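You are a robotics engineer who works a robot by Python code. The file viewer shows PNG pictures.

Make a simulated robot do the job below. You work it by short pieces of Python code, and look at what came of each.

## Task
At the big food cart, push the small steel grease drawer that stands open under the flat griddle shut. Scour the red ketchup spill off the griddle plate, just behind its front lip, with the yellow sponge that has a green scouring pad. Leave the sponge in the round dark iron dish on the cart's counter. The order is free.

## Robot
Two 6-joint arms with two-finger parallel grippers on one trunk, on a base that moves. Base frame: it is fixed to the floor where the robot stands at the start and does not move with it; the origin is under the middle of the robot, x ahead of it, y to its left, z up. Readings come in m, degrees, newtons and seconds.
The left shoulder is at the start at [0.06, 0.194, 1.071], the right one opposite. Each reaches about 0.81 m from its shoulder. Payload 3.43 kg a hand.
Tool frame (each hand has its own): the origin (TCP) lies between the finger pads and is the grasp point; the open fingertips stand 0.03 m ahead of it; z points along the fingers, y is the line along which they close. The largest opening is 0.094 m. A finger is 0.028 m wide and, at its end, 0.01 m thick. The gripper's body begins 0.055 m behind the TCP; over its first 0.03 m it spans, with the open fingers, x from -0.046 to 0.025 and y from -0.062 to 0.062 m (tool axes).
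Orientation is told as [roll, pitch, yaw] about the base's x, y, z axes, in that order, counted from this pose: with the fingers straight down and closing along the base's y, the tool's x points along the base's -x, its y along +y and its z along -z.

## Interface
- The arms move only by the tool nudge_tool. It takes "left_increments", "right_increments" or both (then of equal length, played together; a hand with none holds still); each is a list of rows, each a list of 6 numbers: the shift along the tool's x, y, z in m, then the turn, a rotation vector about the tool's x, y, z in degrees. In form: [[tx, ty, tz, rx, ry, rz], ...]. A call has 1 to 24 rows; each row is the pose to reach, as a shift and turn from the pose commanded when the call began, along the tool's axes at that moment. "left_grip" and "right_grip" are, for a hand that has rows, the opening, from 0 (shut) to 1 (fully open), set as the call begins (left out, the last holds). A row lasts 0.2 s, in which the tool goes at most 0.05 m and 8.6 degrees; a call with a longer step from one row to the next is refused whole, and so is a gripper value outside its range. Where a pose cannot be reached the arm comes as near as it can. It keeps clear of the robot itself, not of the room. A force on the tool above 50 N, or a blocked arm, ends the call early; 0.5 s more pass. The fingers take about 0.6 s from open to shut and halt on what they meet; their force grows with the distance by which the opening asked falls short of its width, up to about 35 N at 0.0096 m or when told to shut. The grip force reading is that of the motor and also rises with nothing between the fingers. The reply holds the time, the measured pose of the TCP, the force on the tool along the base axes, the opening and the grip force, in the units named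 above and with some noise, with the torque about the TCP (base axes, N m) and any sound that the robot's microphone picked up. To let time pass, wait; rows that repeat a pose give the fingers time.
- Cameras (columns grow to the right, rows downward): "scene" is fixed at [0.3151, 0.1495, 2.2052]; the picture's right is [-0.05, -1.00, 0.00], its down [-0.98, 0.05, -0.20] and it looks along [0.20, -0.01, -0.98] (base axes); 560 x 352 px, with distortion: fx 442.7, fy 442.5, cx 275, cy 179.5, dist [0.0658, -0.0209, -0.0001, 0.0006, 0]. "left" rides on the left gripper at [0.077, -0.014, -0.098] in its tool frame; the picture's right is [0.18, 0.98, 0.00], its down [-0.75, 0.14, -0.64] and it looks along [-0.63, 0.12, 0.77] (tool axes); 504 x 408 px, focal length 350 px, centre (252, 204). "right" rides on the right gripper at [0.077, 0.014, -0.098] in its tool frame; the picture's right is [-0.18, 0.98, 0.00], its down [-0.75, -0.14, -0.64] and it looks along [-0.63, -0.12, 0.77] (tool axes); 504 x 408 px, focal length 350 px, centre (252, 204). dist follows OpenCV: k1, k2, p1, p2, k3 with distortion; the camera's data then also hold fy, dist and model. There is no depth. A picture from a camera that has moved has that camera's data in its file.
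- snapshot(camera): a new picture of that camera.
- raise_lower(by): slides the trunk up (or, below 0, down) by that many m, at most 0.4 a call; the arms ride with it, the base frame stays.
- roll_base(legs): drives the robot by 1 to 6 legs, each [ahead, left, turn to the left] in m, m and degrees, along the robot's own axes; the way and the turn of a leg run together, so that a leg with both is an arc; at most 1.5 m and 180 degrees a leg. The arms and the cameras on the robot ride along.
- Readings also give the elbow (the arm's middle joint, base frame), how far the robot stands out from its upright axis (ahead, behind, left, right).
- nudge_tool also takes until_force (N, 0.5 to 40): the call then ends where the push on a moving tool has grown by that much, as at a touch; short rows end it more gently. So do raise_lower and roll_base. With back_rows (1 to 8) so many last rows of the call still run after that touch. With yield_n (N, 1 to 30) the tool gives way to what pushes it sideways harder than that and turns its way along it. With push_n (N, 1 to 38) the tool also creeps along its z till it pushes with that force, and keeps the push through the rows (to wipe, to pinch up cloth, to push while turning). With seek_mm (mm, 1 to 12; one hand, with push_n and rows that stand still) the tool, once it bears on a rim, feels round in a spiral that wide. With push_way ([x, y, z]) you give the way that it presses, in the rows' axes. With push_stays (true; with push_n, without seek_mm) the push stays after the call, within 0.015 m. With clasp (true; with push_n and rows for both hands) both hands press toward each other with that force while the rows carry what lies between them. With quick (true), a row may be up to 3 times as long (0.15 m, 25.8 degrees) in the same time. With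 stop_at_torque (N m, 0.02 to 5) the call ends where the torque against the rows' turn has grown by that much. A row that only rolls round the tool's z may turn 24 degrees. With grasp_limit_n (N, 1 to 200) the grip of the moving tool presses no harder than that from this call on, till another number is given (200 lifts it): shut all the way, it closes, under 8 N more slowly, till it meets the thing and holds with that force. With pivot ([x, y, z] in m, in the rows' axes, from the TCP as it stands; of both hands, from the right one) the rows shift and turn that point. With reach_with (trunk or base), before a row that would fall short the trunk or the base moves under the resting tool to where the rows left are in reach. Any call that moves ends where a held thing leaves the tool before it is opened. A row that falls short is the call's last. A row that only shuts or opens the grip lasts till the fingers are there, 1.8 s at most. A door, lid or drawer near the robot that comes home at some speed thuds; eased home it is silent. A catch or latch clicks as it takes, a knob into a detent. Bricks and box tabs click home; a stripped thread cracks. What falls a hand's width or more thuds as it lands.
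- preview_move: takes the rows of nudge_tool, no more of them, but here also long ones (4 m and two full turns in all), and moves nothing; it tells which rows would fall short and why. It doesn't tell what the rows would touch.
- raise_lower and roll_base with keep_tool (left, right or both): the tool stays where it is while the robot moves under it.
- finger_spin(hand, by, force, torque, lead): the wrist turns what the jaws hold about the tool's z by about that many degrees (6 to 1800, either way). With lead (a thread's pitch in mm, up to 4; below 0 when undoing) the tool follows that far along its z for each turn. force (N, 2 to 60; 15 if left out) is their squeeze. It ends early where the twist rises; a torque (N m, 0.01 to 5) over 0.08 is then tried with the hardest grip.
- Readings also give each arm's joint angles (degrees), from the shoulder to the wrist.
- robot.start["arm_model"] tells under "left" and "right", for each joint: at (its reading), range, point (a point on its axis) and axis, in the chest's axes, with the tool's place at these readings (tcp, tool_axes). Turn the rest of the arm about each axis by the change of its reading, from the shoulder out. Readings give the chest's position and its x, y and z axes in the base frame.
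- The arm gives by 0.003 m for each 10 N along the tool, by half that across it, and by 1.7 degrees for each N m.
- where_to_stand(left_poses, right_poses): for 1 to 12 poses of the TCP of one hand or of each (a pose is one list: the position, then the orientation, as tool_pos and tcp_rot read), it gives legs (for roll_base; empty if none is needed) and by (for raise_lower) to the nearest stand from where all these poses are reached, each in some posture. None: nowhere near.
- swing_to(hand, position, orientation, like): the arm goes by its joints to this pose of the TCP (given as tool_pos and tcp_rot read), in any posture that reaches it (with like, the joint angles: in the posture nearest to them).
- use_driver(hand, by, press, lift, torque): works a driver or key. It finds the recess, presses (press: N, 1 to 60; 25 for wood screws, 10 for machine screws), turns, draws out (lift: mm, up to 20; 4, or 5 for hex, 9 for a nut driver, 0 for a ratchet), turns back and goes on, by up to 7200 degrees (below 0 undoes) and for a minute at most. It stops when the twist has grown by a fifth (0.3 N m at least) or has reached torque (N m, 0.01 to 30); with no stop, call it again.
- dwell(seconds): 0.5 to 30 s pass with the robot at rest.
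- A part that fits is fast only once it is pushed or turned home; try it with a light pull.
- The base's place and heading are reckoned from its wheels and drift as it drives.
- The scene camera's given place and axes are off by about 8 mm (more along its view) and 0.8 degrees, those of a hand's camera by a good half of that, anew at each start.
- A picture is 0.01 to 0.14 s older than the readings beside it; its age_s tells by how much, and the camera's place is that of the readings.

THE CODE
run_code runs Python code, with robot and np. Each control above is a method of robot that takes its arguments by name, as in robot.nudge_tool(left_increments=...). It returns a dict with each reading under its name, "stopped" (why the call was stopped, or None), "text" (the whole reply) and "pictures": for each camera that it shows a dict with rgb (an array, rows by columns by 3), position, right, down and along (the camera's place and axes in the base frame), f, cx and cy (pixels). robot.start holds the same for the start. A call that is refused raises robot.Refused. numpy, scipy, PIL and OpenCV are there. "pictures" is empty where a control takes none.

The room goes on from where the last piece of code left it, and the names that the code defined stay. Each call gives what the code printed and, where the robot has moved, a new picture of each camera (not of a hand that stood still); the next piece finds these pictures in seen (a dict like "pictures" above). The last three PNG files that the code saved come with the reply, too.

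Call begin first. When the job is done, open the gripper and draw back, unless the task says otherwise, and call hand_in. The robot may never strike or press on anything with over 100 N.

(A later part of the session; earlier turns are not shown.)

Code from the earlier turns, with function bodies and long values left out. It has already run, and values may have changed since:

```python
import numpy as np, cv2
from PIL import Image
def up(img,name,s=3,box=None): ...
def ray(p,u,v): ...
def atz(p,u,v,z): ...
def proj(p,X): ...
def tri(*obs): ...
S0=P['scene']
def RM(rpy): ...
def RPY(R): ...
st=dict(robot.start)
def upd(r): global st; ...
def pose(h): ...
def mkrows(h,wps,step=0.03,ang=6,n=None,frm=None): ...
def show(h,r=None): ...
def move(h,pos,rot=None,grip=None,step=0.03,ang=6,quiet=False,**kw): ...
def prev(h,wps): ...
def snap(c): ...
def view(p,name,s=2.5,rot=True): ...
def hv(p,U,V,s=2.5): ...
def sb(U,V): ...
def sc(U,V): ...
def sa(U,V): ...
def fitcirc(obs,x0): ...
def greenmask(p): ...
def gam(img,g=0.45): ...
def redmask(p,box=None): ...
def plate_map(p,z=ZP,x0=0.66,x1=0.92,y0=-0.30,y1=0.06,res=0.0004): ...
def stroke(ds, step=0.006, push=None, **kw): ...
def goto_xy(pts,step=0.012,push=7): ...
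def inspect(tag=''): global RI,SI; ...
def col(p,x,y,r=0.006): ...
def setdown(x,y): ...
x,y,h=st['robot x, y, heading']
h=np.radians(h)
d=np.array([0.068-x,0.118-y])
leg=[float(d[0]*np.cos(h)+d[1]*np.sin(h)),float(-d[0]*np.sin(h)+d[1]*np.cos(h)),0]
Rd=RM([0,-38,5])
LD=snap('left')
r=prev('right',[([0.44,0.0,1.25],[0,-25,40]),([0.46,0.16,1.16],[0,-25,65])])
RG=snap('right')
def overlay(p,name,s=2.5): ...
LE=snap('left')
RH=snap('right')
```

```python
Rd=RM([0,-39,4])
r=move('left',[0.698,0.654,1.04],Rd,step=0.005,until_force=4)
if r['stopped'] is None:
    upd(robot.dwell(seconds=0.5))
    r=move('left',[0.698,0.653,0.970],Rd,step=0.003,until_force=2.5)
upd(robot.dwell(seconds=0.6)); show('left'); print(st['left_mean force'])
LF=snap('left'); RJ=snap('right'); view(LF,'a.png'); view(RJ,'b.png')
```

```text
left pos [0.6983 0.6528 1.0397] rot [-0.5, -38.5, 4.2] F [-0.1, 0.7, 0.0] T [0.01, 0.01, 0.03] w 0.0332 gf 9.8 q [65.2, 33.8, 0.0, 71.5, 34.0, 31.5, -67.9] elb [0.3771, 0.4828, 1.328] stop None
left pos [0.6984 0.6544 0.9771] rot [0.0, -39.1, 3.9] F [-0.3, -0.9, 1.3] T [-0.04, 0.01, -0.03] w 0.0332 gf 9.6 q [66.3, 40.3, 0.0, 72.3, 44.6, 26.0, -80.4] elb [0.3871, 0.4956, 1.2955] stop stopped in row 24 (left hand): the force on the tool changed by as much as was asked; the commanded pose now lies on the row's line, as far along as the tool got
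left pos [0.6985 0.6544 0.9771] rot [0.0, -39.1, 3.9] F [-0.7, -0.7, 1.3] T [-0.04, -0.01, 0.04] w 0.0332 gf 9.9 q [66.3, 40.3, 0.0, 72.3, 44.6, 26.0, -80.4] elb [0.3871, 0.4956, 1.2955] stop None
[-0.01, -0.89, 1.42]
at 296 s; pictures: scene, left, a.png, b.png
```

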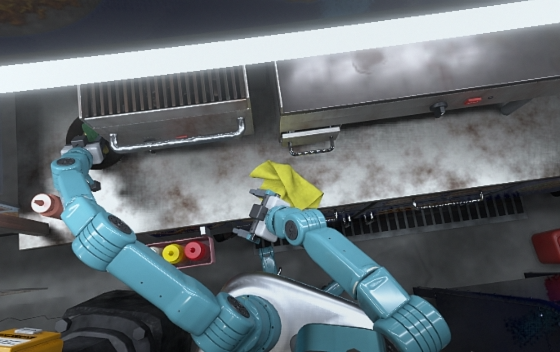

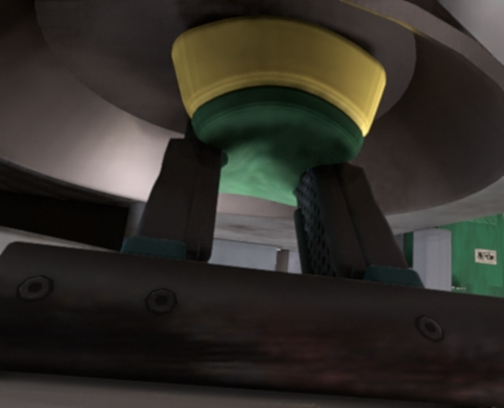

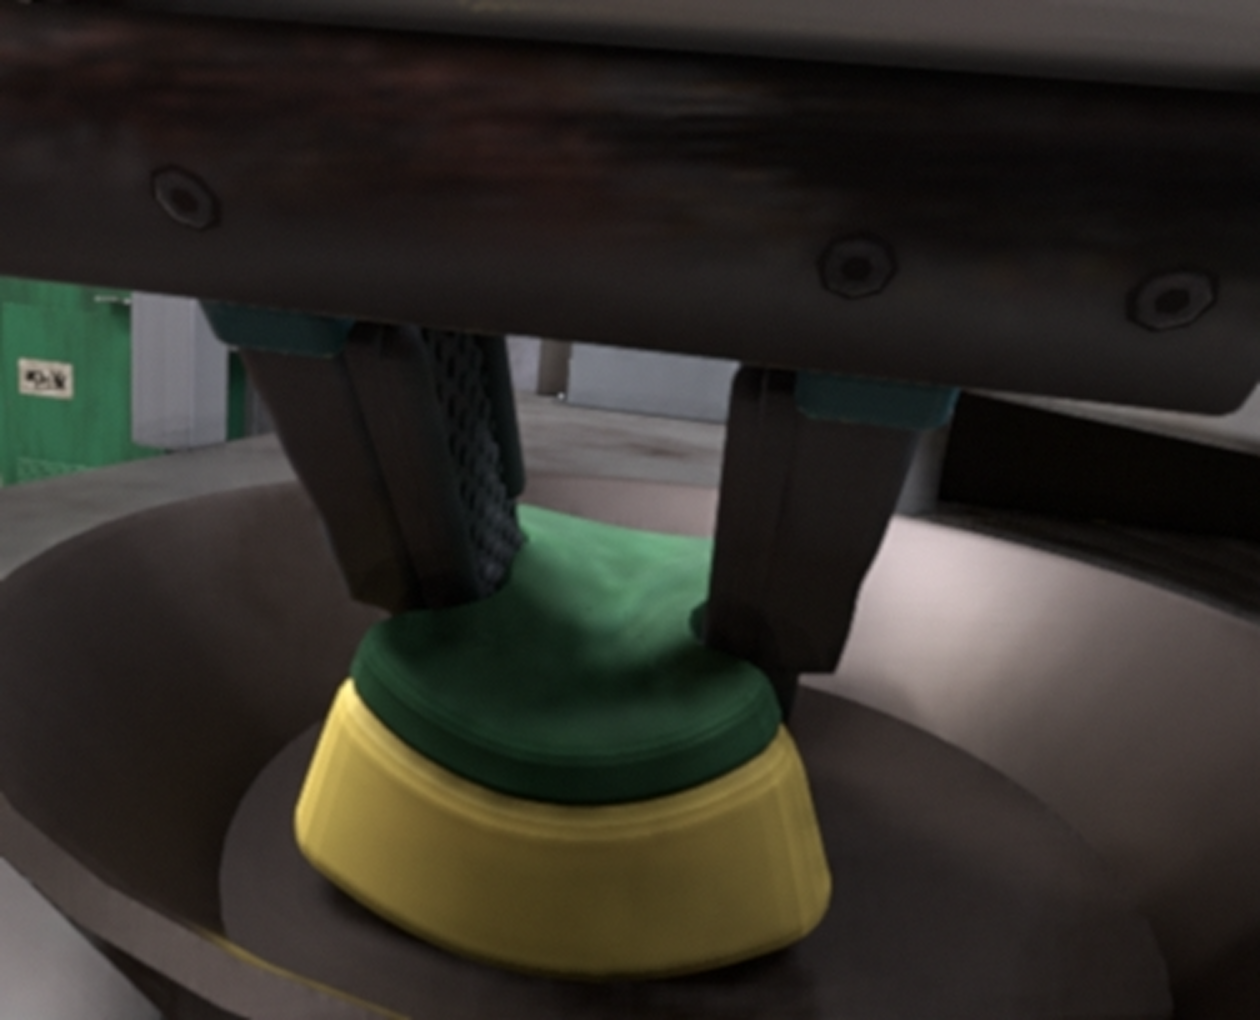

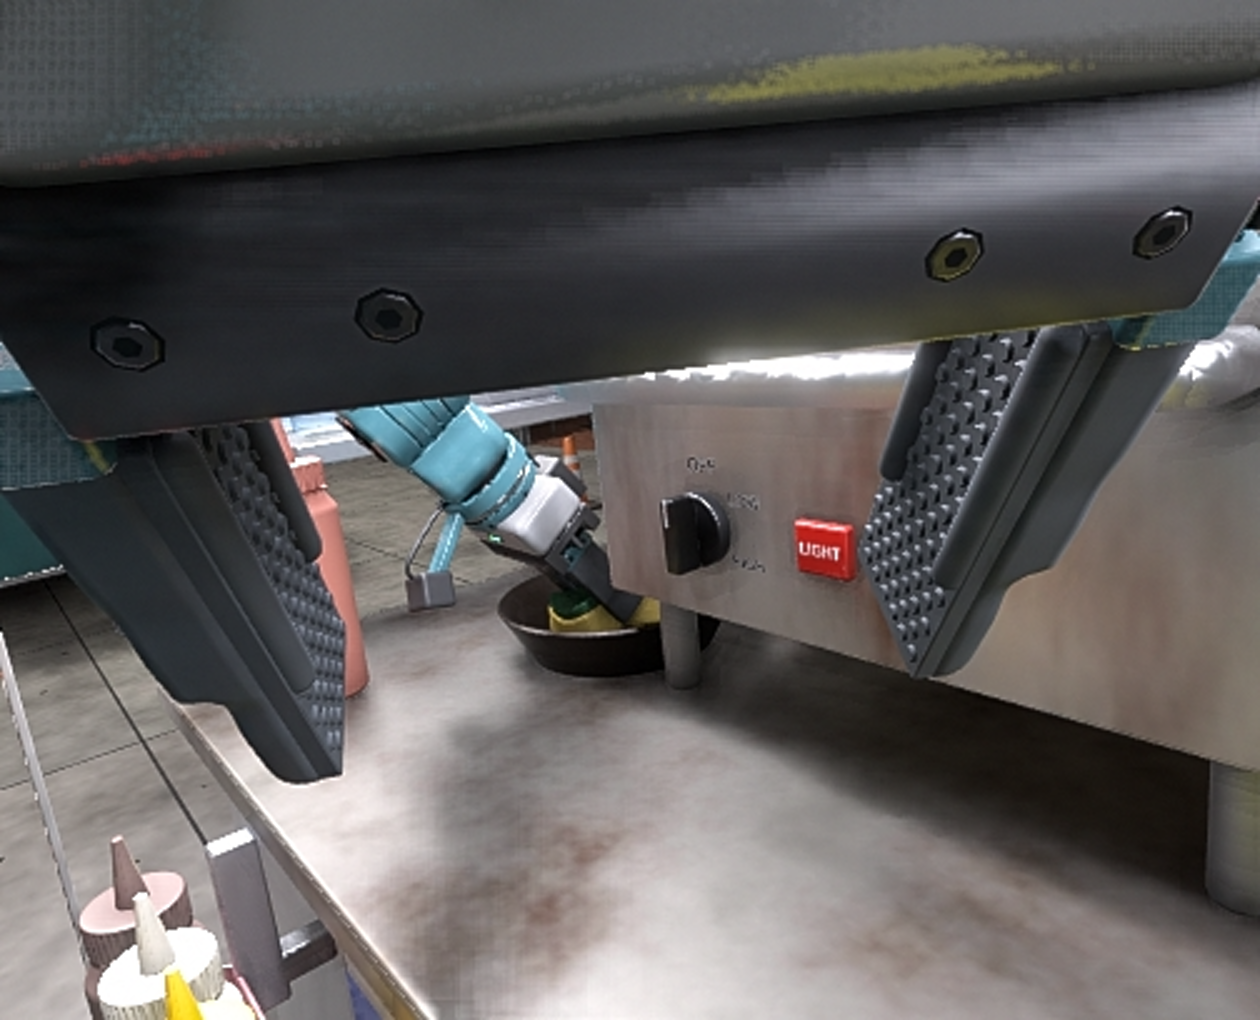

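```python
stroke([[0,-0.003,-0.001]],step=0.001)
for g in (0.45,0.57,0.68,0.80):
    r=upd(robot.nudge_tool(left_increments=[[0]*6]*3,left_grip=g)); print(r['left_width'],r['left_finger_force'],r['left_mean force'],r['stopped'])
view(snap('left'),'a.png')
p,R=pose('left'); move('left',p+np.array([-0.01,0,0.06]),None,step=0.005,until_force=5)
view(snap('left'),'b.png')
```

```text
left pos [0.6996 0.6519 0.976 ] rot [0.3, -39.0, 3.8] F [1.1, 0.2, 1.0] T [0.03, -0.01, -0.03] w 0.0334 gf 10.4 q [66.0, 39.9, 0.0, 73.3, 45.3, 25.3, -81.1] elb [0.3869, 0.491, 1.297] stop None
0.0443 6.7 [0.06, 0.4, 0.68] None
0.0545 4.4 [-0.11, 0.04, 0.31] None
0.0638 0.9 [-0.18, -0.16, 0.05] None
0.0747 0.0 [-0.19, 0.17, -0.08] None
left pos [0.688  0.6513 1.0371] rot [0.3, -39.0, 3.8] F [0.7, -0.1, -0.7] T [0.02, -0.03, -0.01] w 0.0747 gf 0.0 q [65.9, 32.2, 0.0, 76.1, 38.5, 28.9, -73.4] elb [0.3728, 0.4811, 1.3352] stop None
at 304 s; pictures: scene, left, a.png, b.png
```

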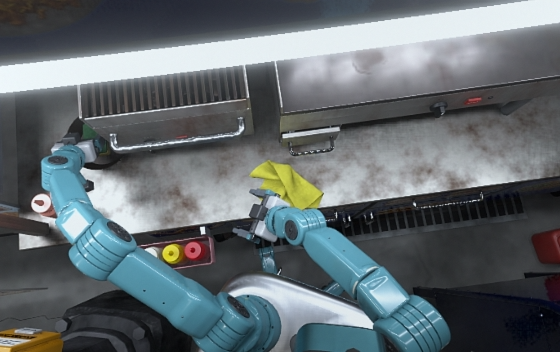

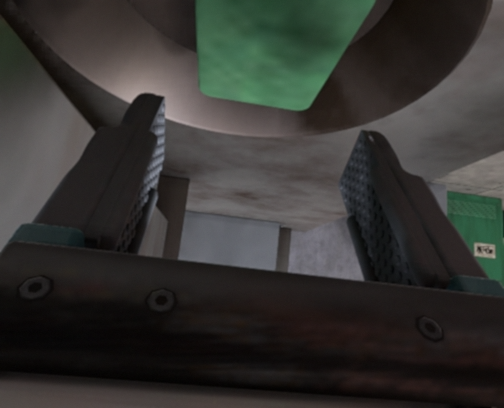

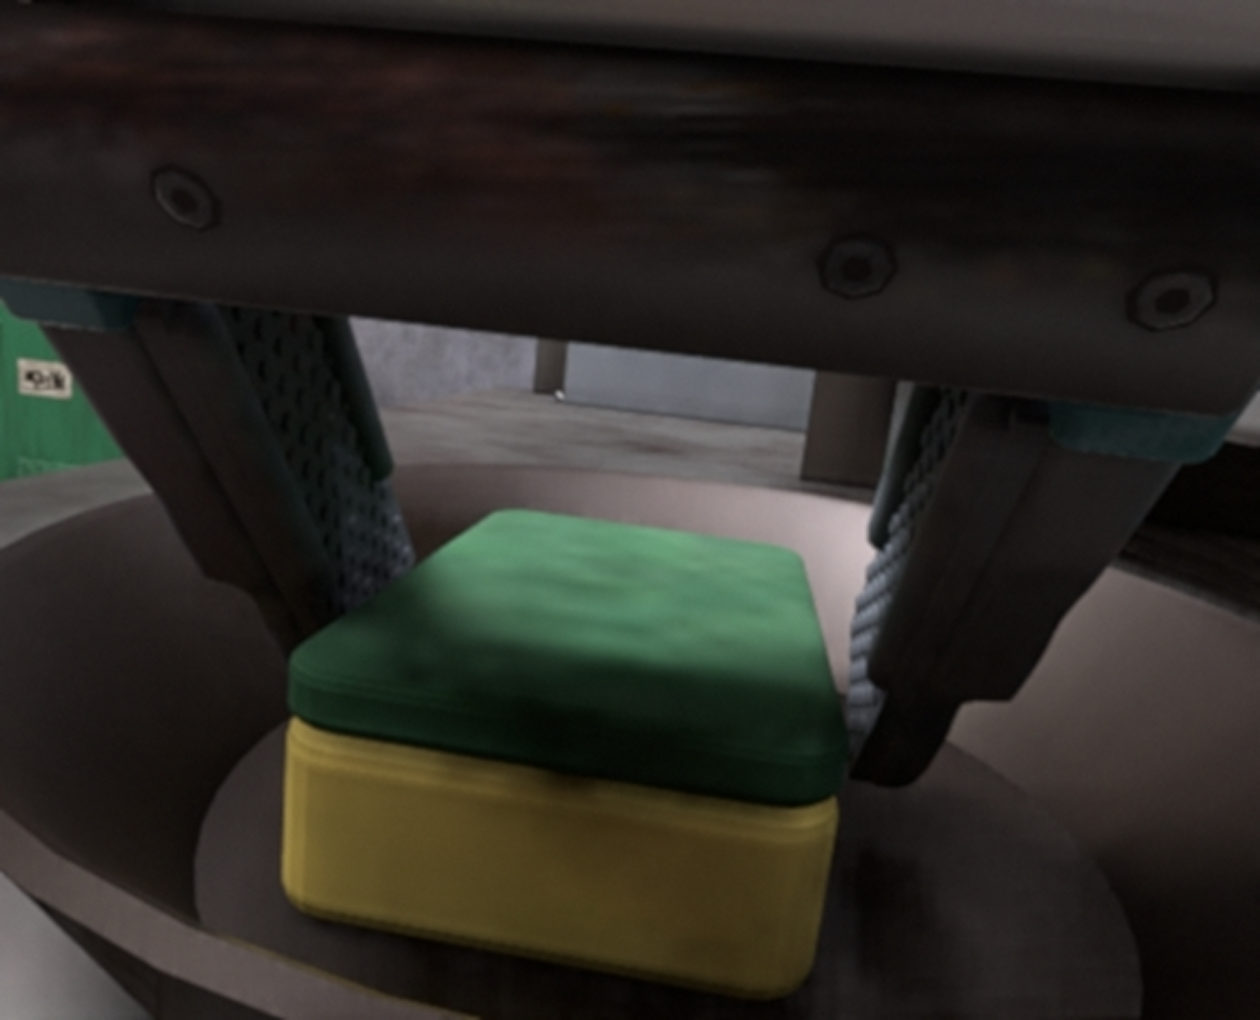

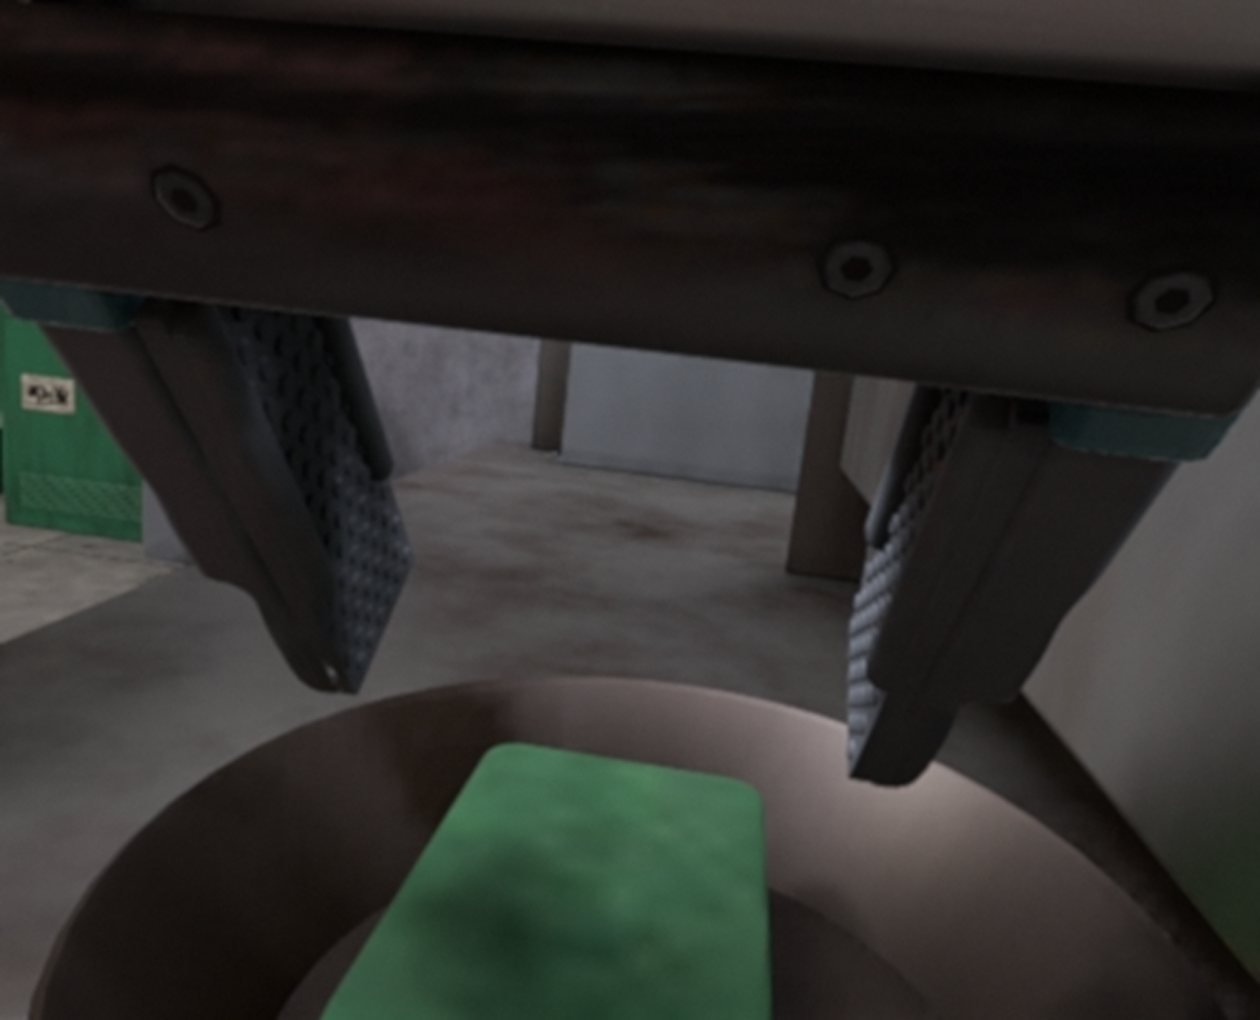

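```python
move('left',[0.63,0.648,1.12],Rd,step=0.01,until_force=5)
move('left',[0.56,0.625,1.24],Rd,step=0.015)
move('right',[0.44,0.0,1.25],[0,-25,40]); move('right',[0.45,-0.10,1.33],[0,-36,12]); upd(robot.dwell(seconds=0.5))
move('left',[0.50,0.55,1.24],[0,-15,15],grip=1,step=0.015); upd(robot.dwell(seconds=0.5)); LG=snap('left')
move('left',[0.42,0.40,1.28],[0,-20,0],step=0.02); upd(robot.dwell(seconds=1))
RK=snap('right'); S=snap('scene')
view(LG,'a.png',2); view(RK,'b.png'); Image.fromarray(cv2.resize(np.vstack([S0['rgb'][30:290],S['rgb'][30:290]]),None,fx=2.6,fy=2.6,interpolation=cv2.INTER_CUBIC)).save('c.png')
```

```text
left pos [0.6295 0.6453 1.1192] rot [0.3, -39.0, 3.8] F [0.3, -0.8, -0.4] T [0.04, 0.02, 0.02] w 0.0747 gf 0.1 q [69.5, 17.0, 0.0, 86.0, 36.7, 35.3, -72.6] elb [0.3175, 0.4523, 1.3974] stop None
left pos [0.5597 0.627  1.2386] rot [-0.3, -39.3, 4.2] F [0.5, 0.1, 0.4] T [-0.02, 0.03, 0.01] w 0.0747 gf 0.0 q [74.4, -0.4, 0.0, 88.5, 31.9, 50.4, -66.2] elb [0.2597, 0.3973, 1.4476] stop None
right pos [ 0.4429 -0.      1.2497] rot [0.3, -25.0, 39.8] F [0.2, 1.2, -0.5] T [0.02, -0.01, 0.02] w 0.0937 gf 0.0 q [-39.3, 13.0, 0.0, 103.7, -6.5, 53.1, -21.2] elb [0.1121, -0.1557, 1.4655] stop None
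right pos [ 0.4459 -0.1005  1.3314] rot [-0.4, -36.3, 12.3] F [0.5, -0.6, -0.5] T [-0.01, 0.01, -0.02] w 0.0937 gf 0.0 q [-33.8, 1.3, 0.0, 100.9, -18.0, 53.0, 1.9] elb [0.0492, -0.1823, 1.4662] stop None
left pos [0.5013 0.5508 1.2406] rot [0.0, -14.6, 15.2] F [-0.2, -0.9, 0.0] T [-0.01, 0.01, -0.01] w 0.0936 gf 0.0 q [58.9, -9.3, 0.0, 94.4, -4.5, 64.1, -22.9] elb [0.2255, 0.3656, 1.465] stop None
left pos [0.4205 0.3993 1.2805] rot [-0.1, -20.2, 0.2] F [-0.6, -0.3, -0.4] T [-0.01, -0.02, -0.05] w 0.0936 gf 0.1 q [31.2, -37.0, 0.0, 117.8, -13.2, 68.7, -10.8] elb [0.0747, 0.341, 1.448] stop None
at 321 s; pictures: scene, right, left, a.png, b.png, c.png
```

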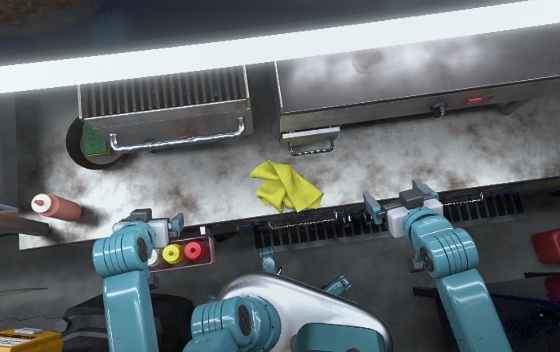

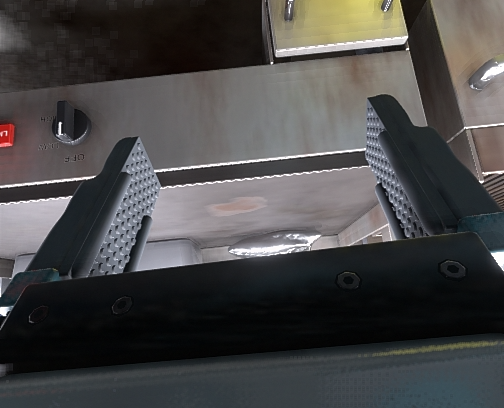

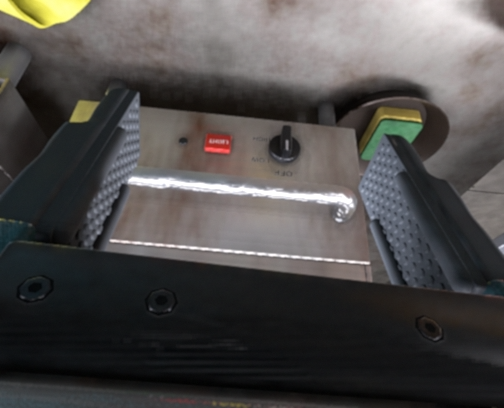

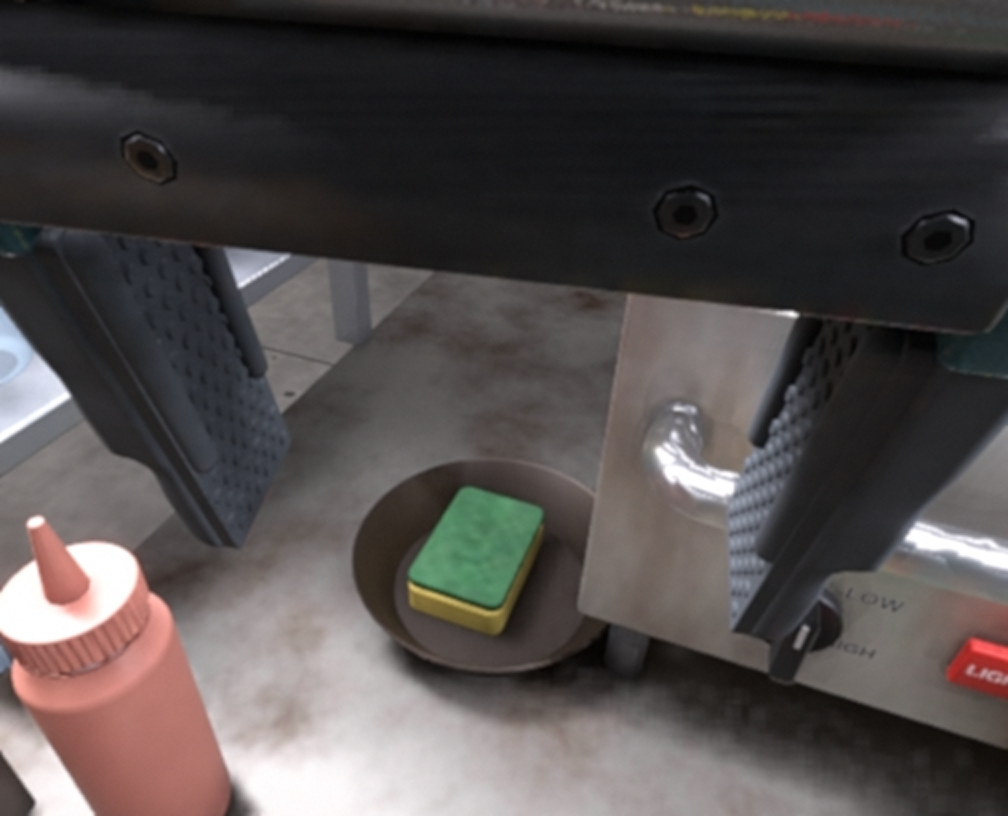

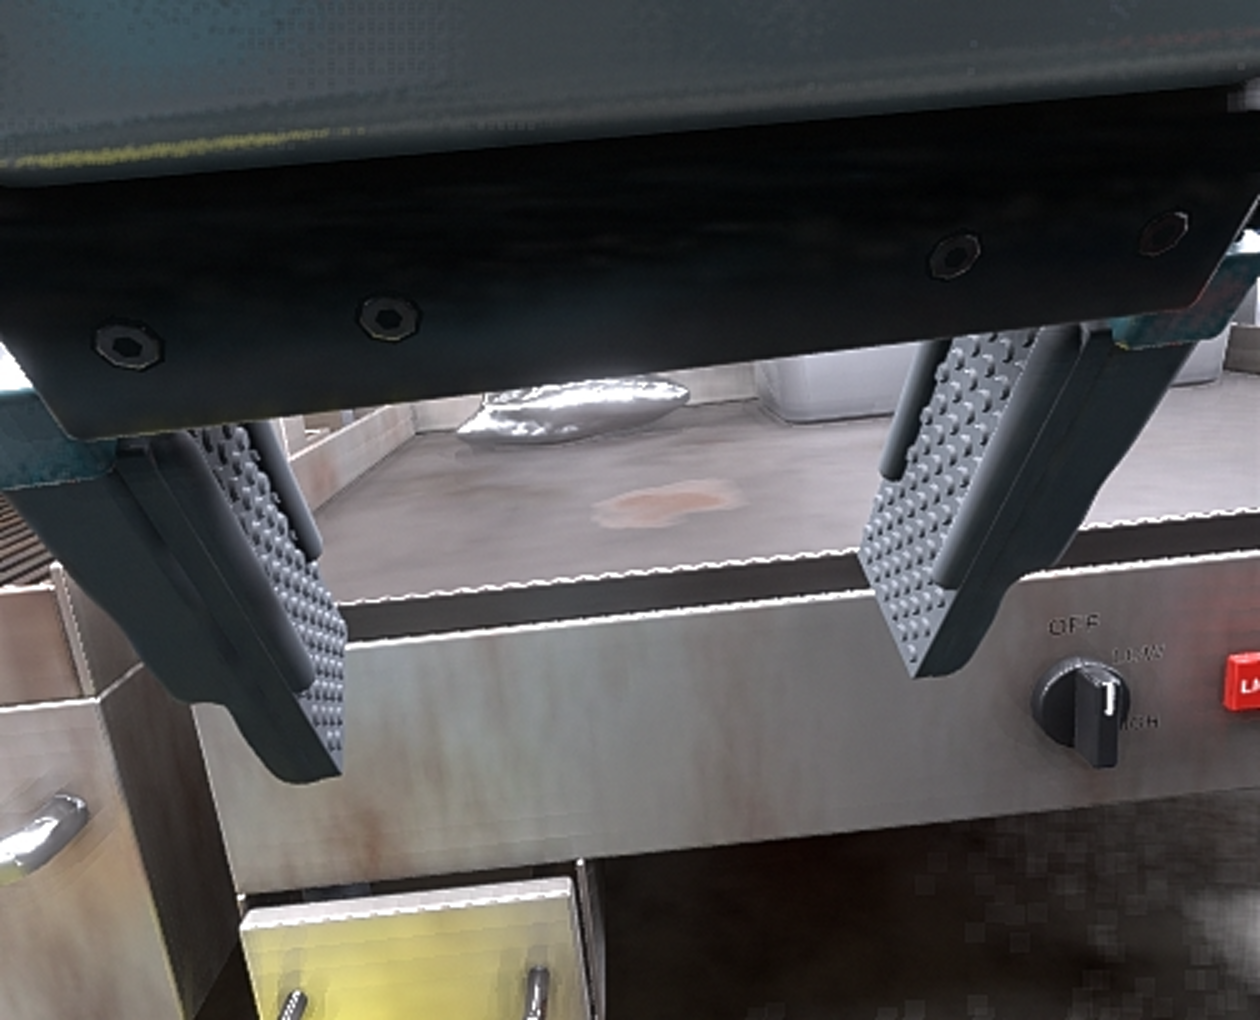

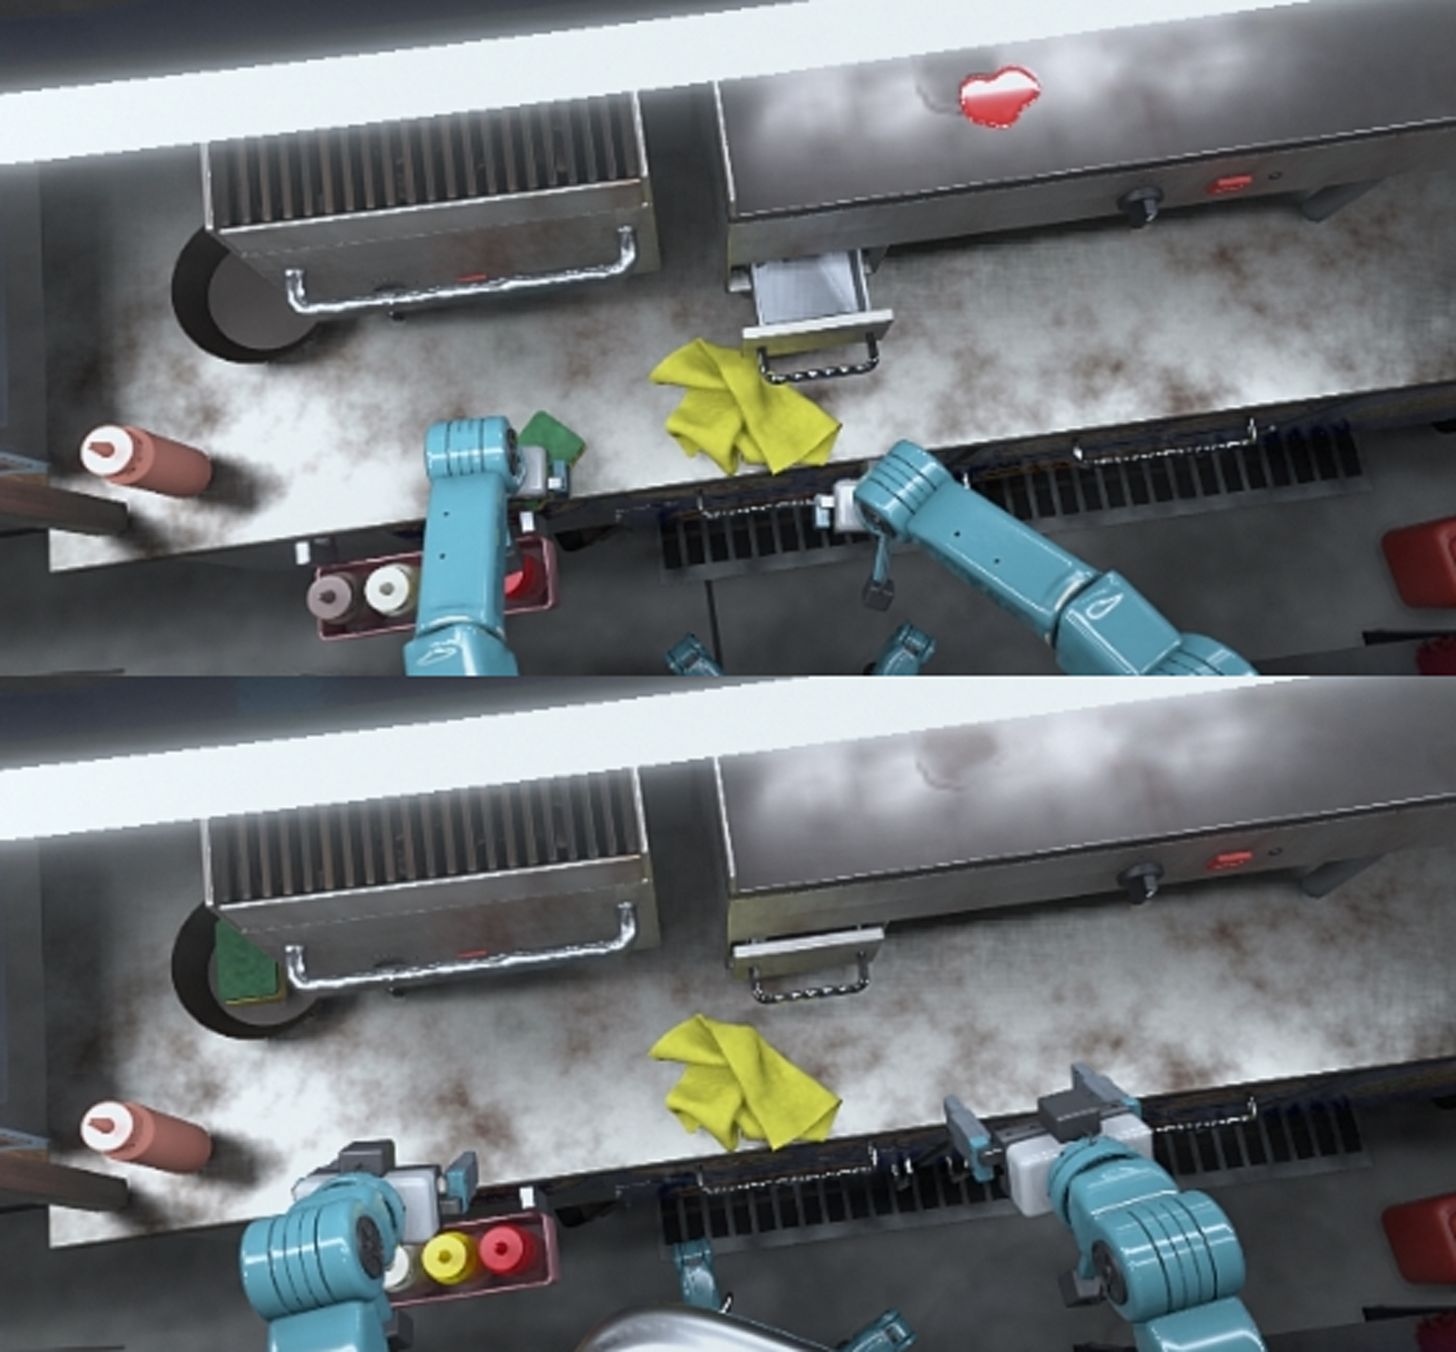

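Request:
hand_in()

```text
Handed in.
```

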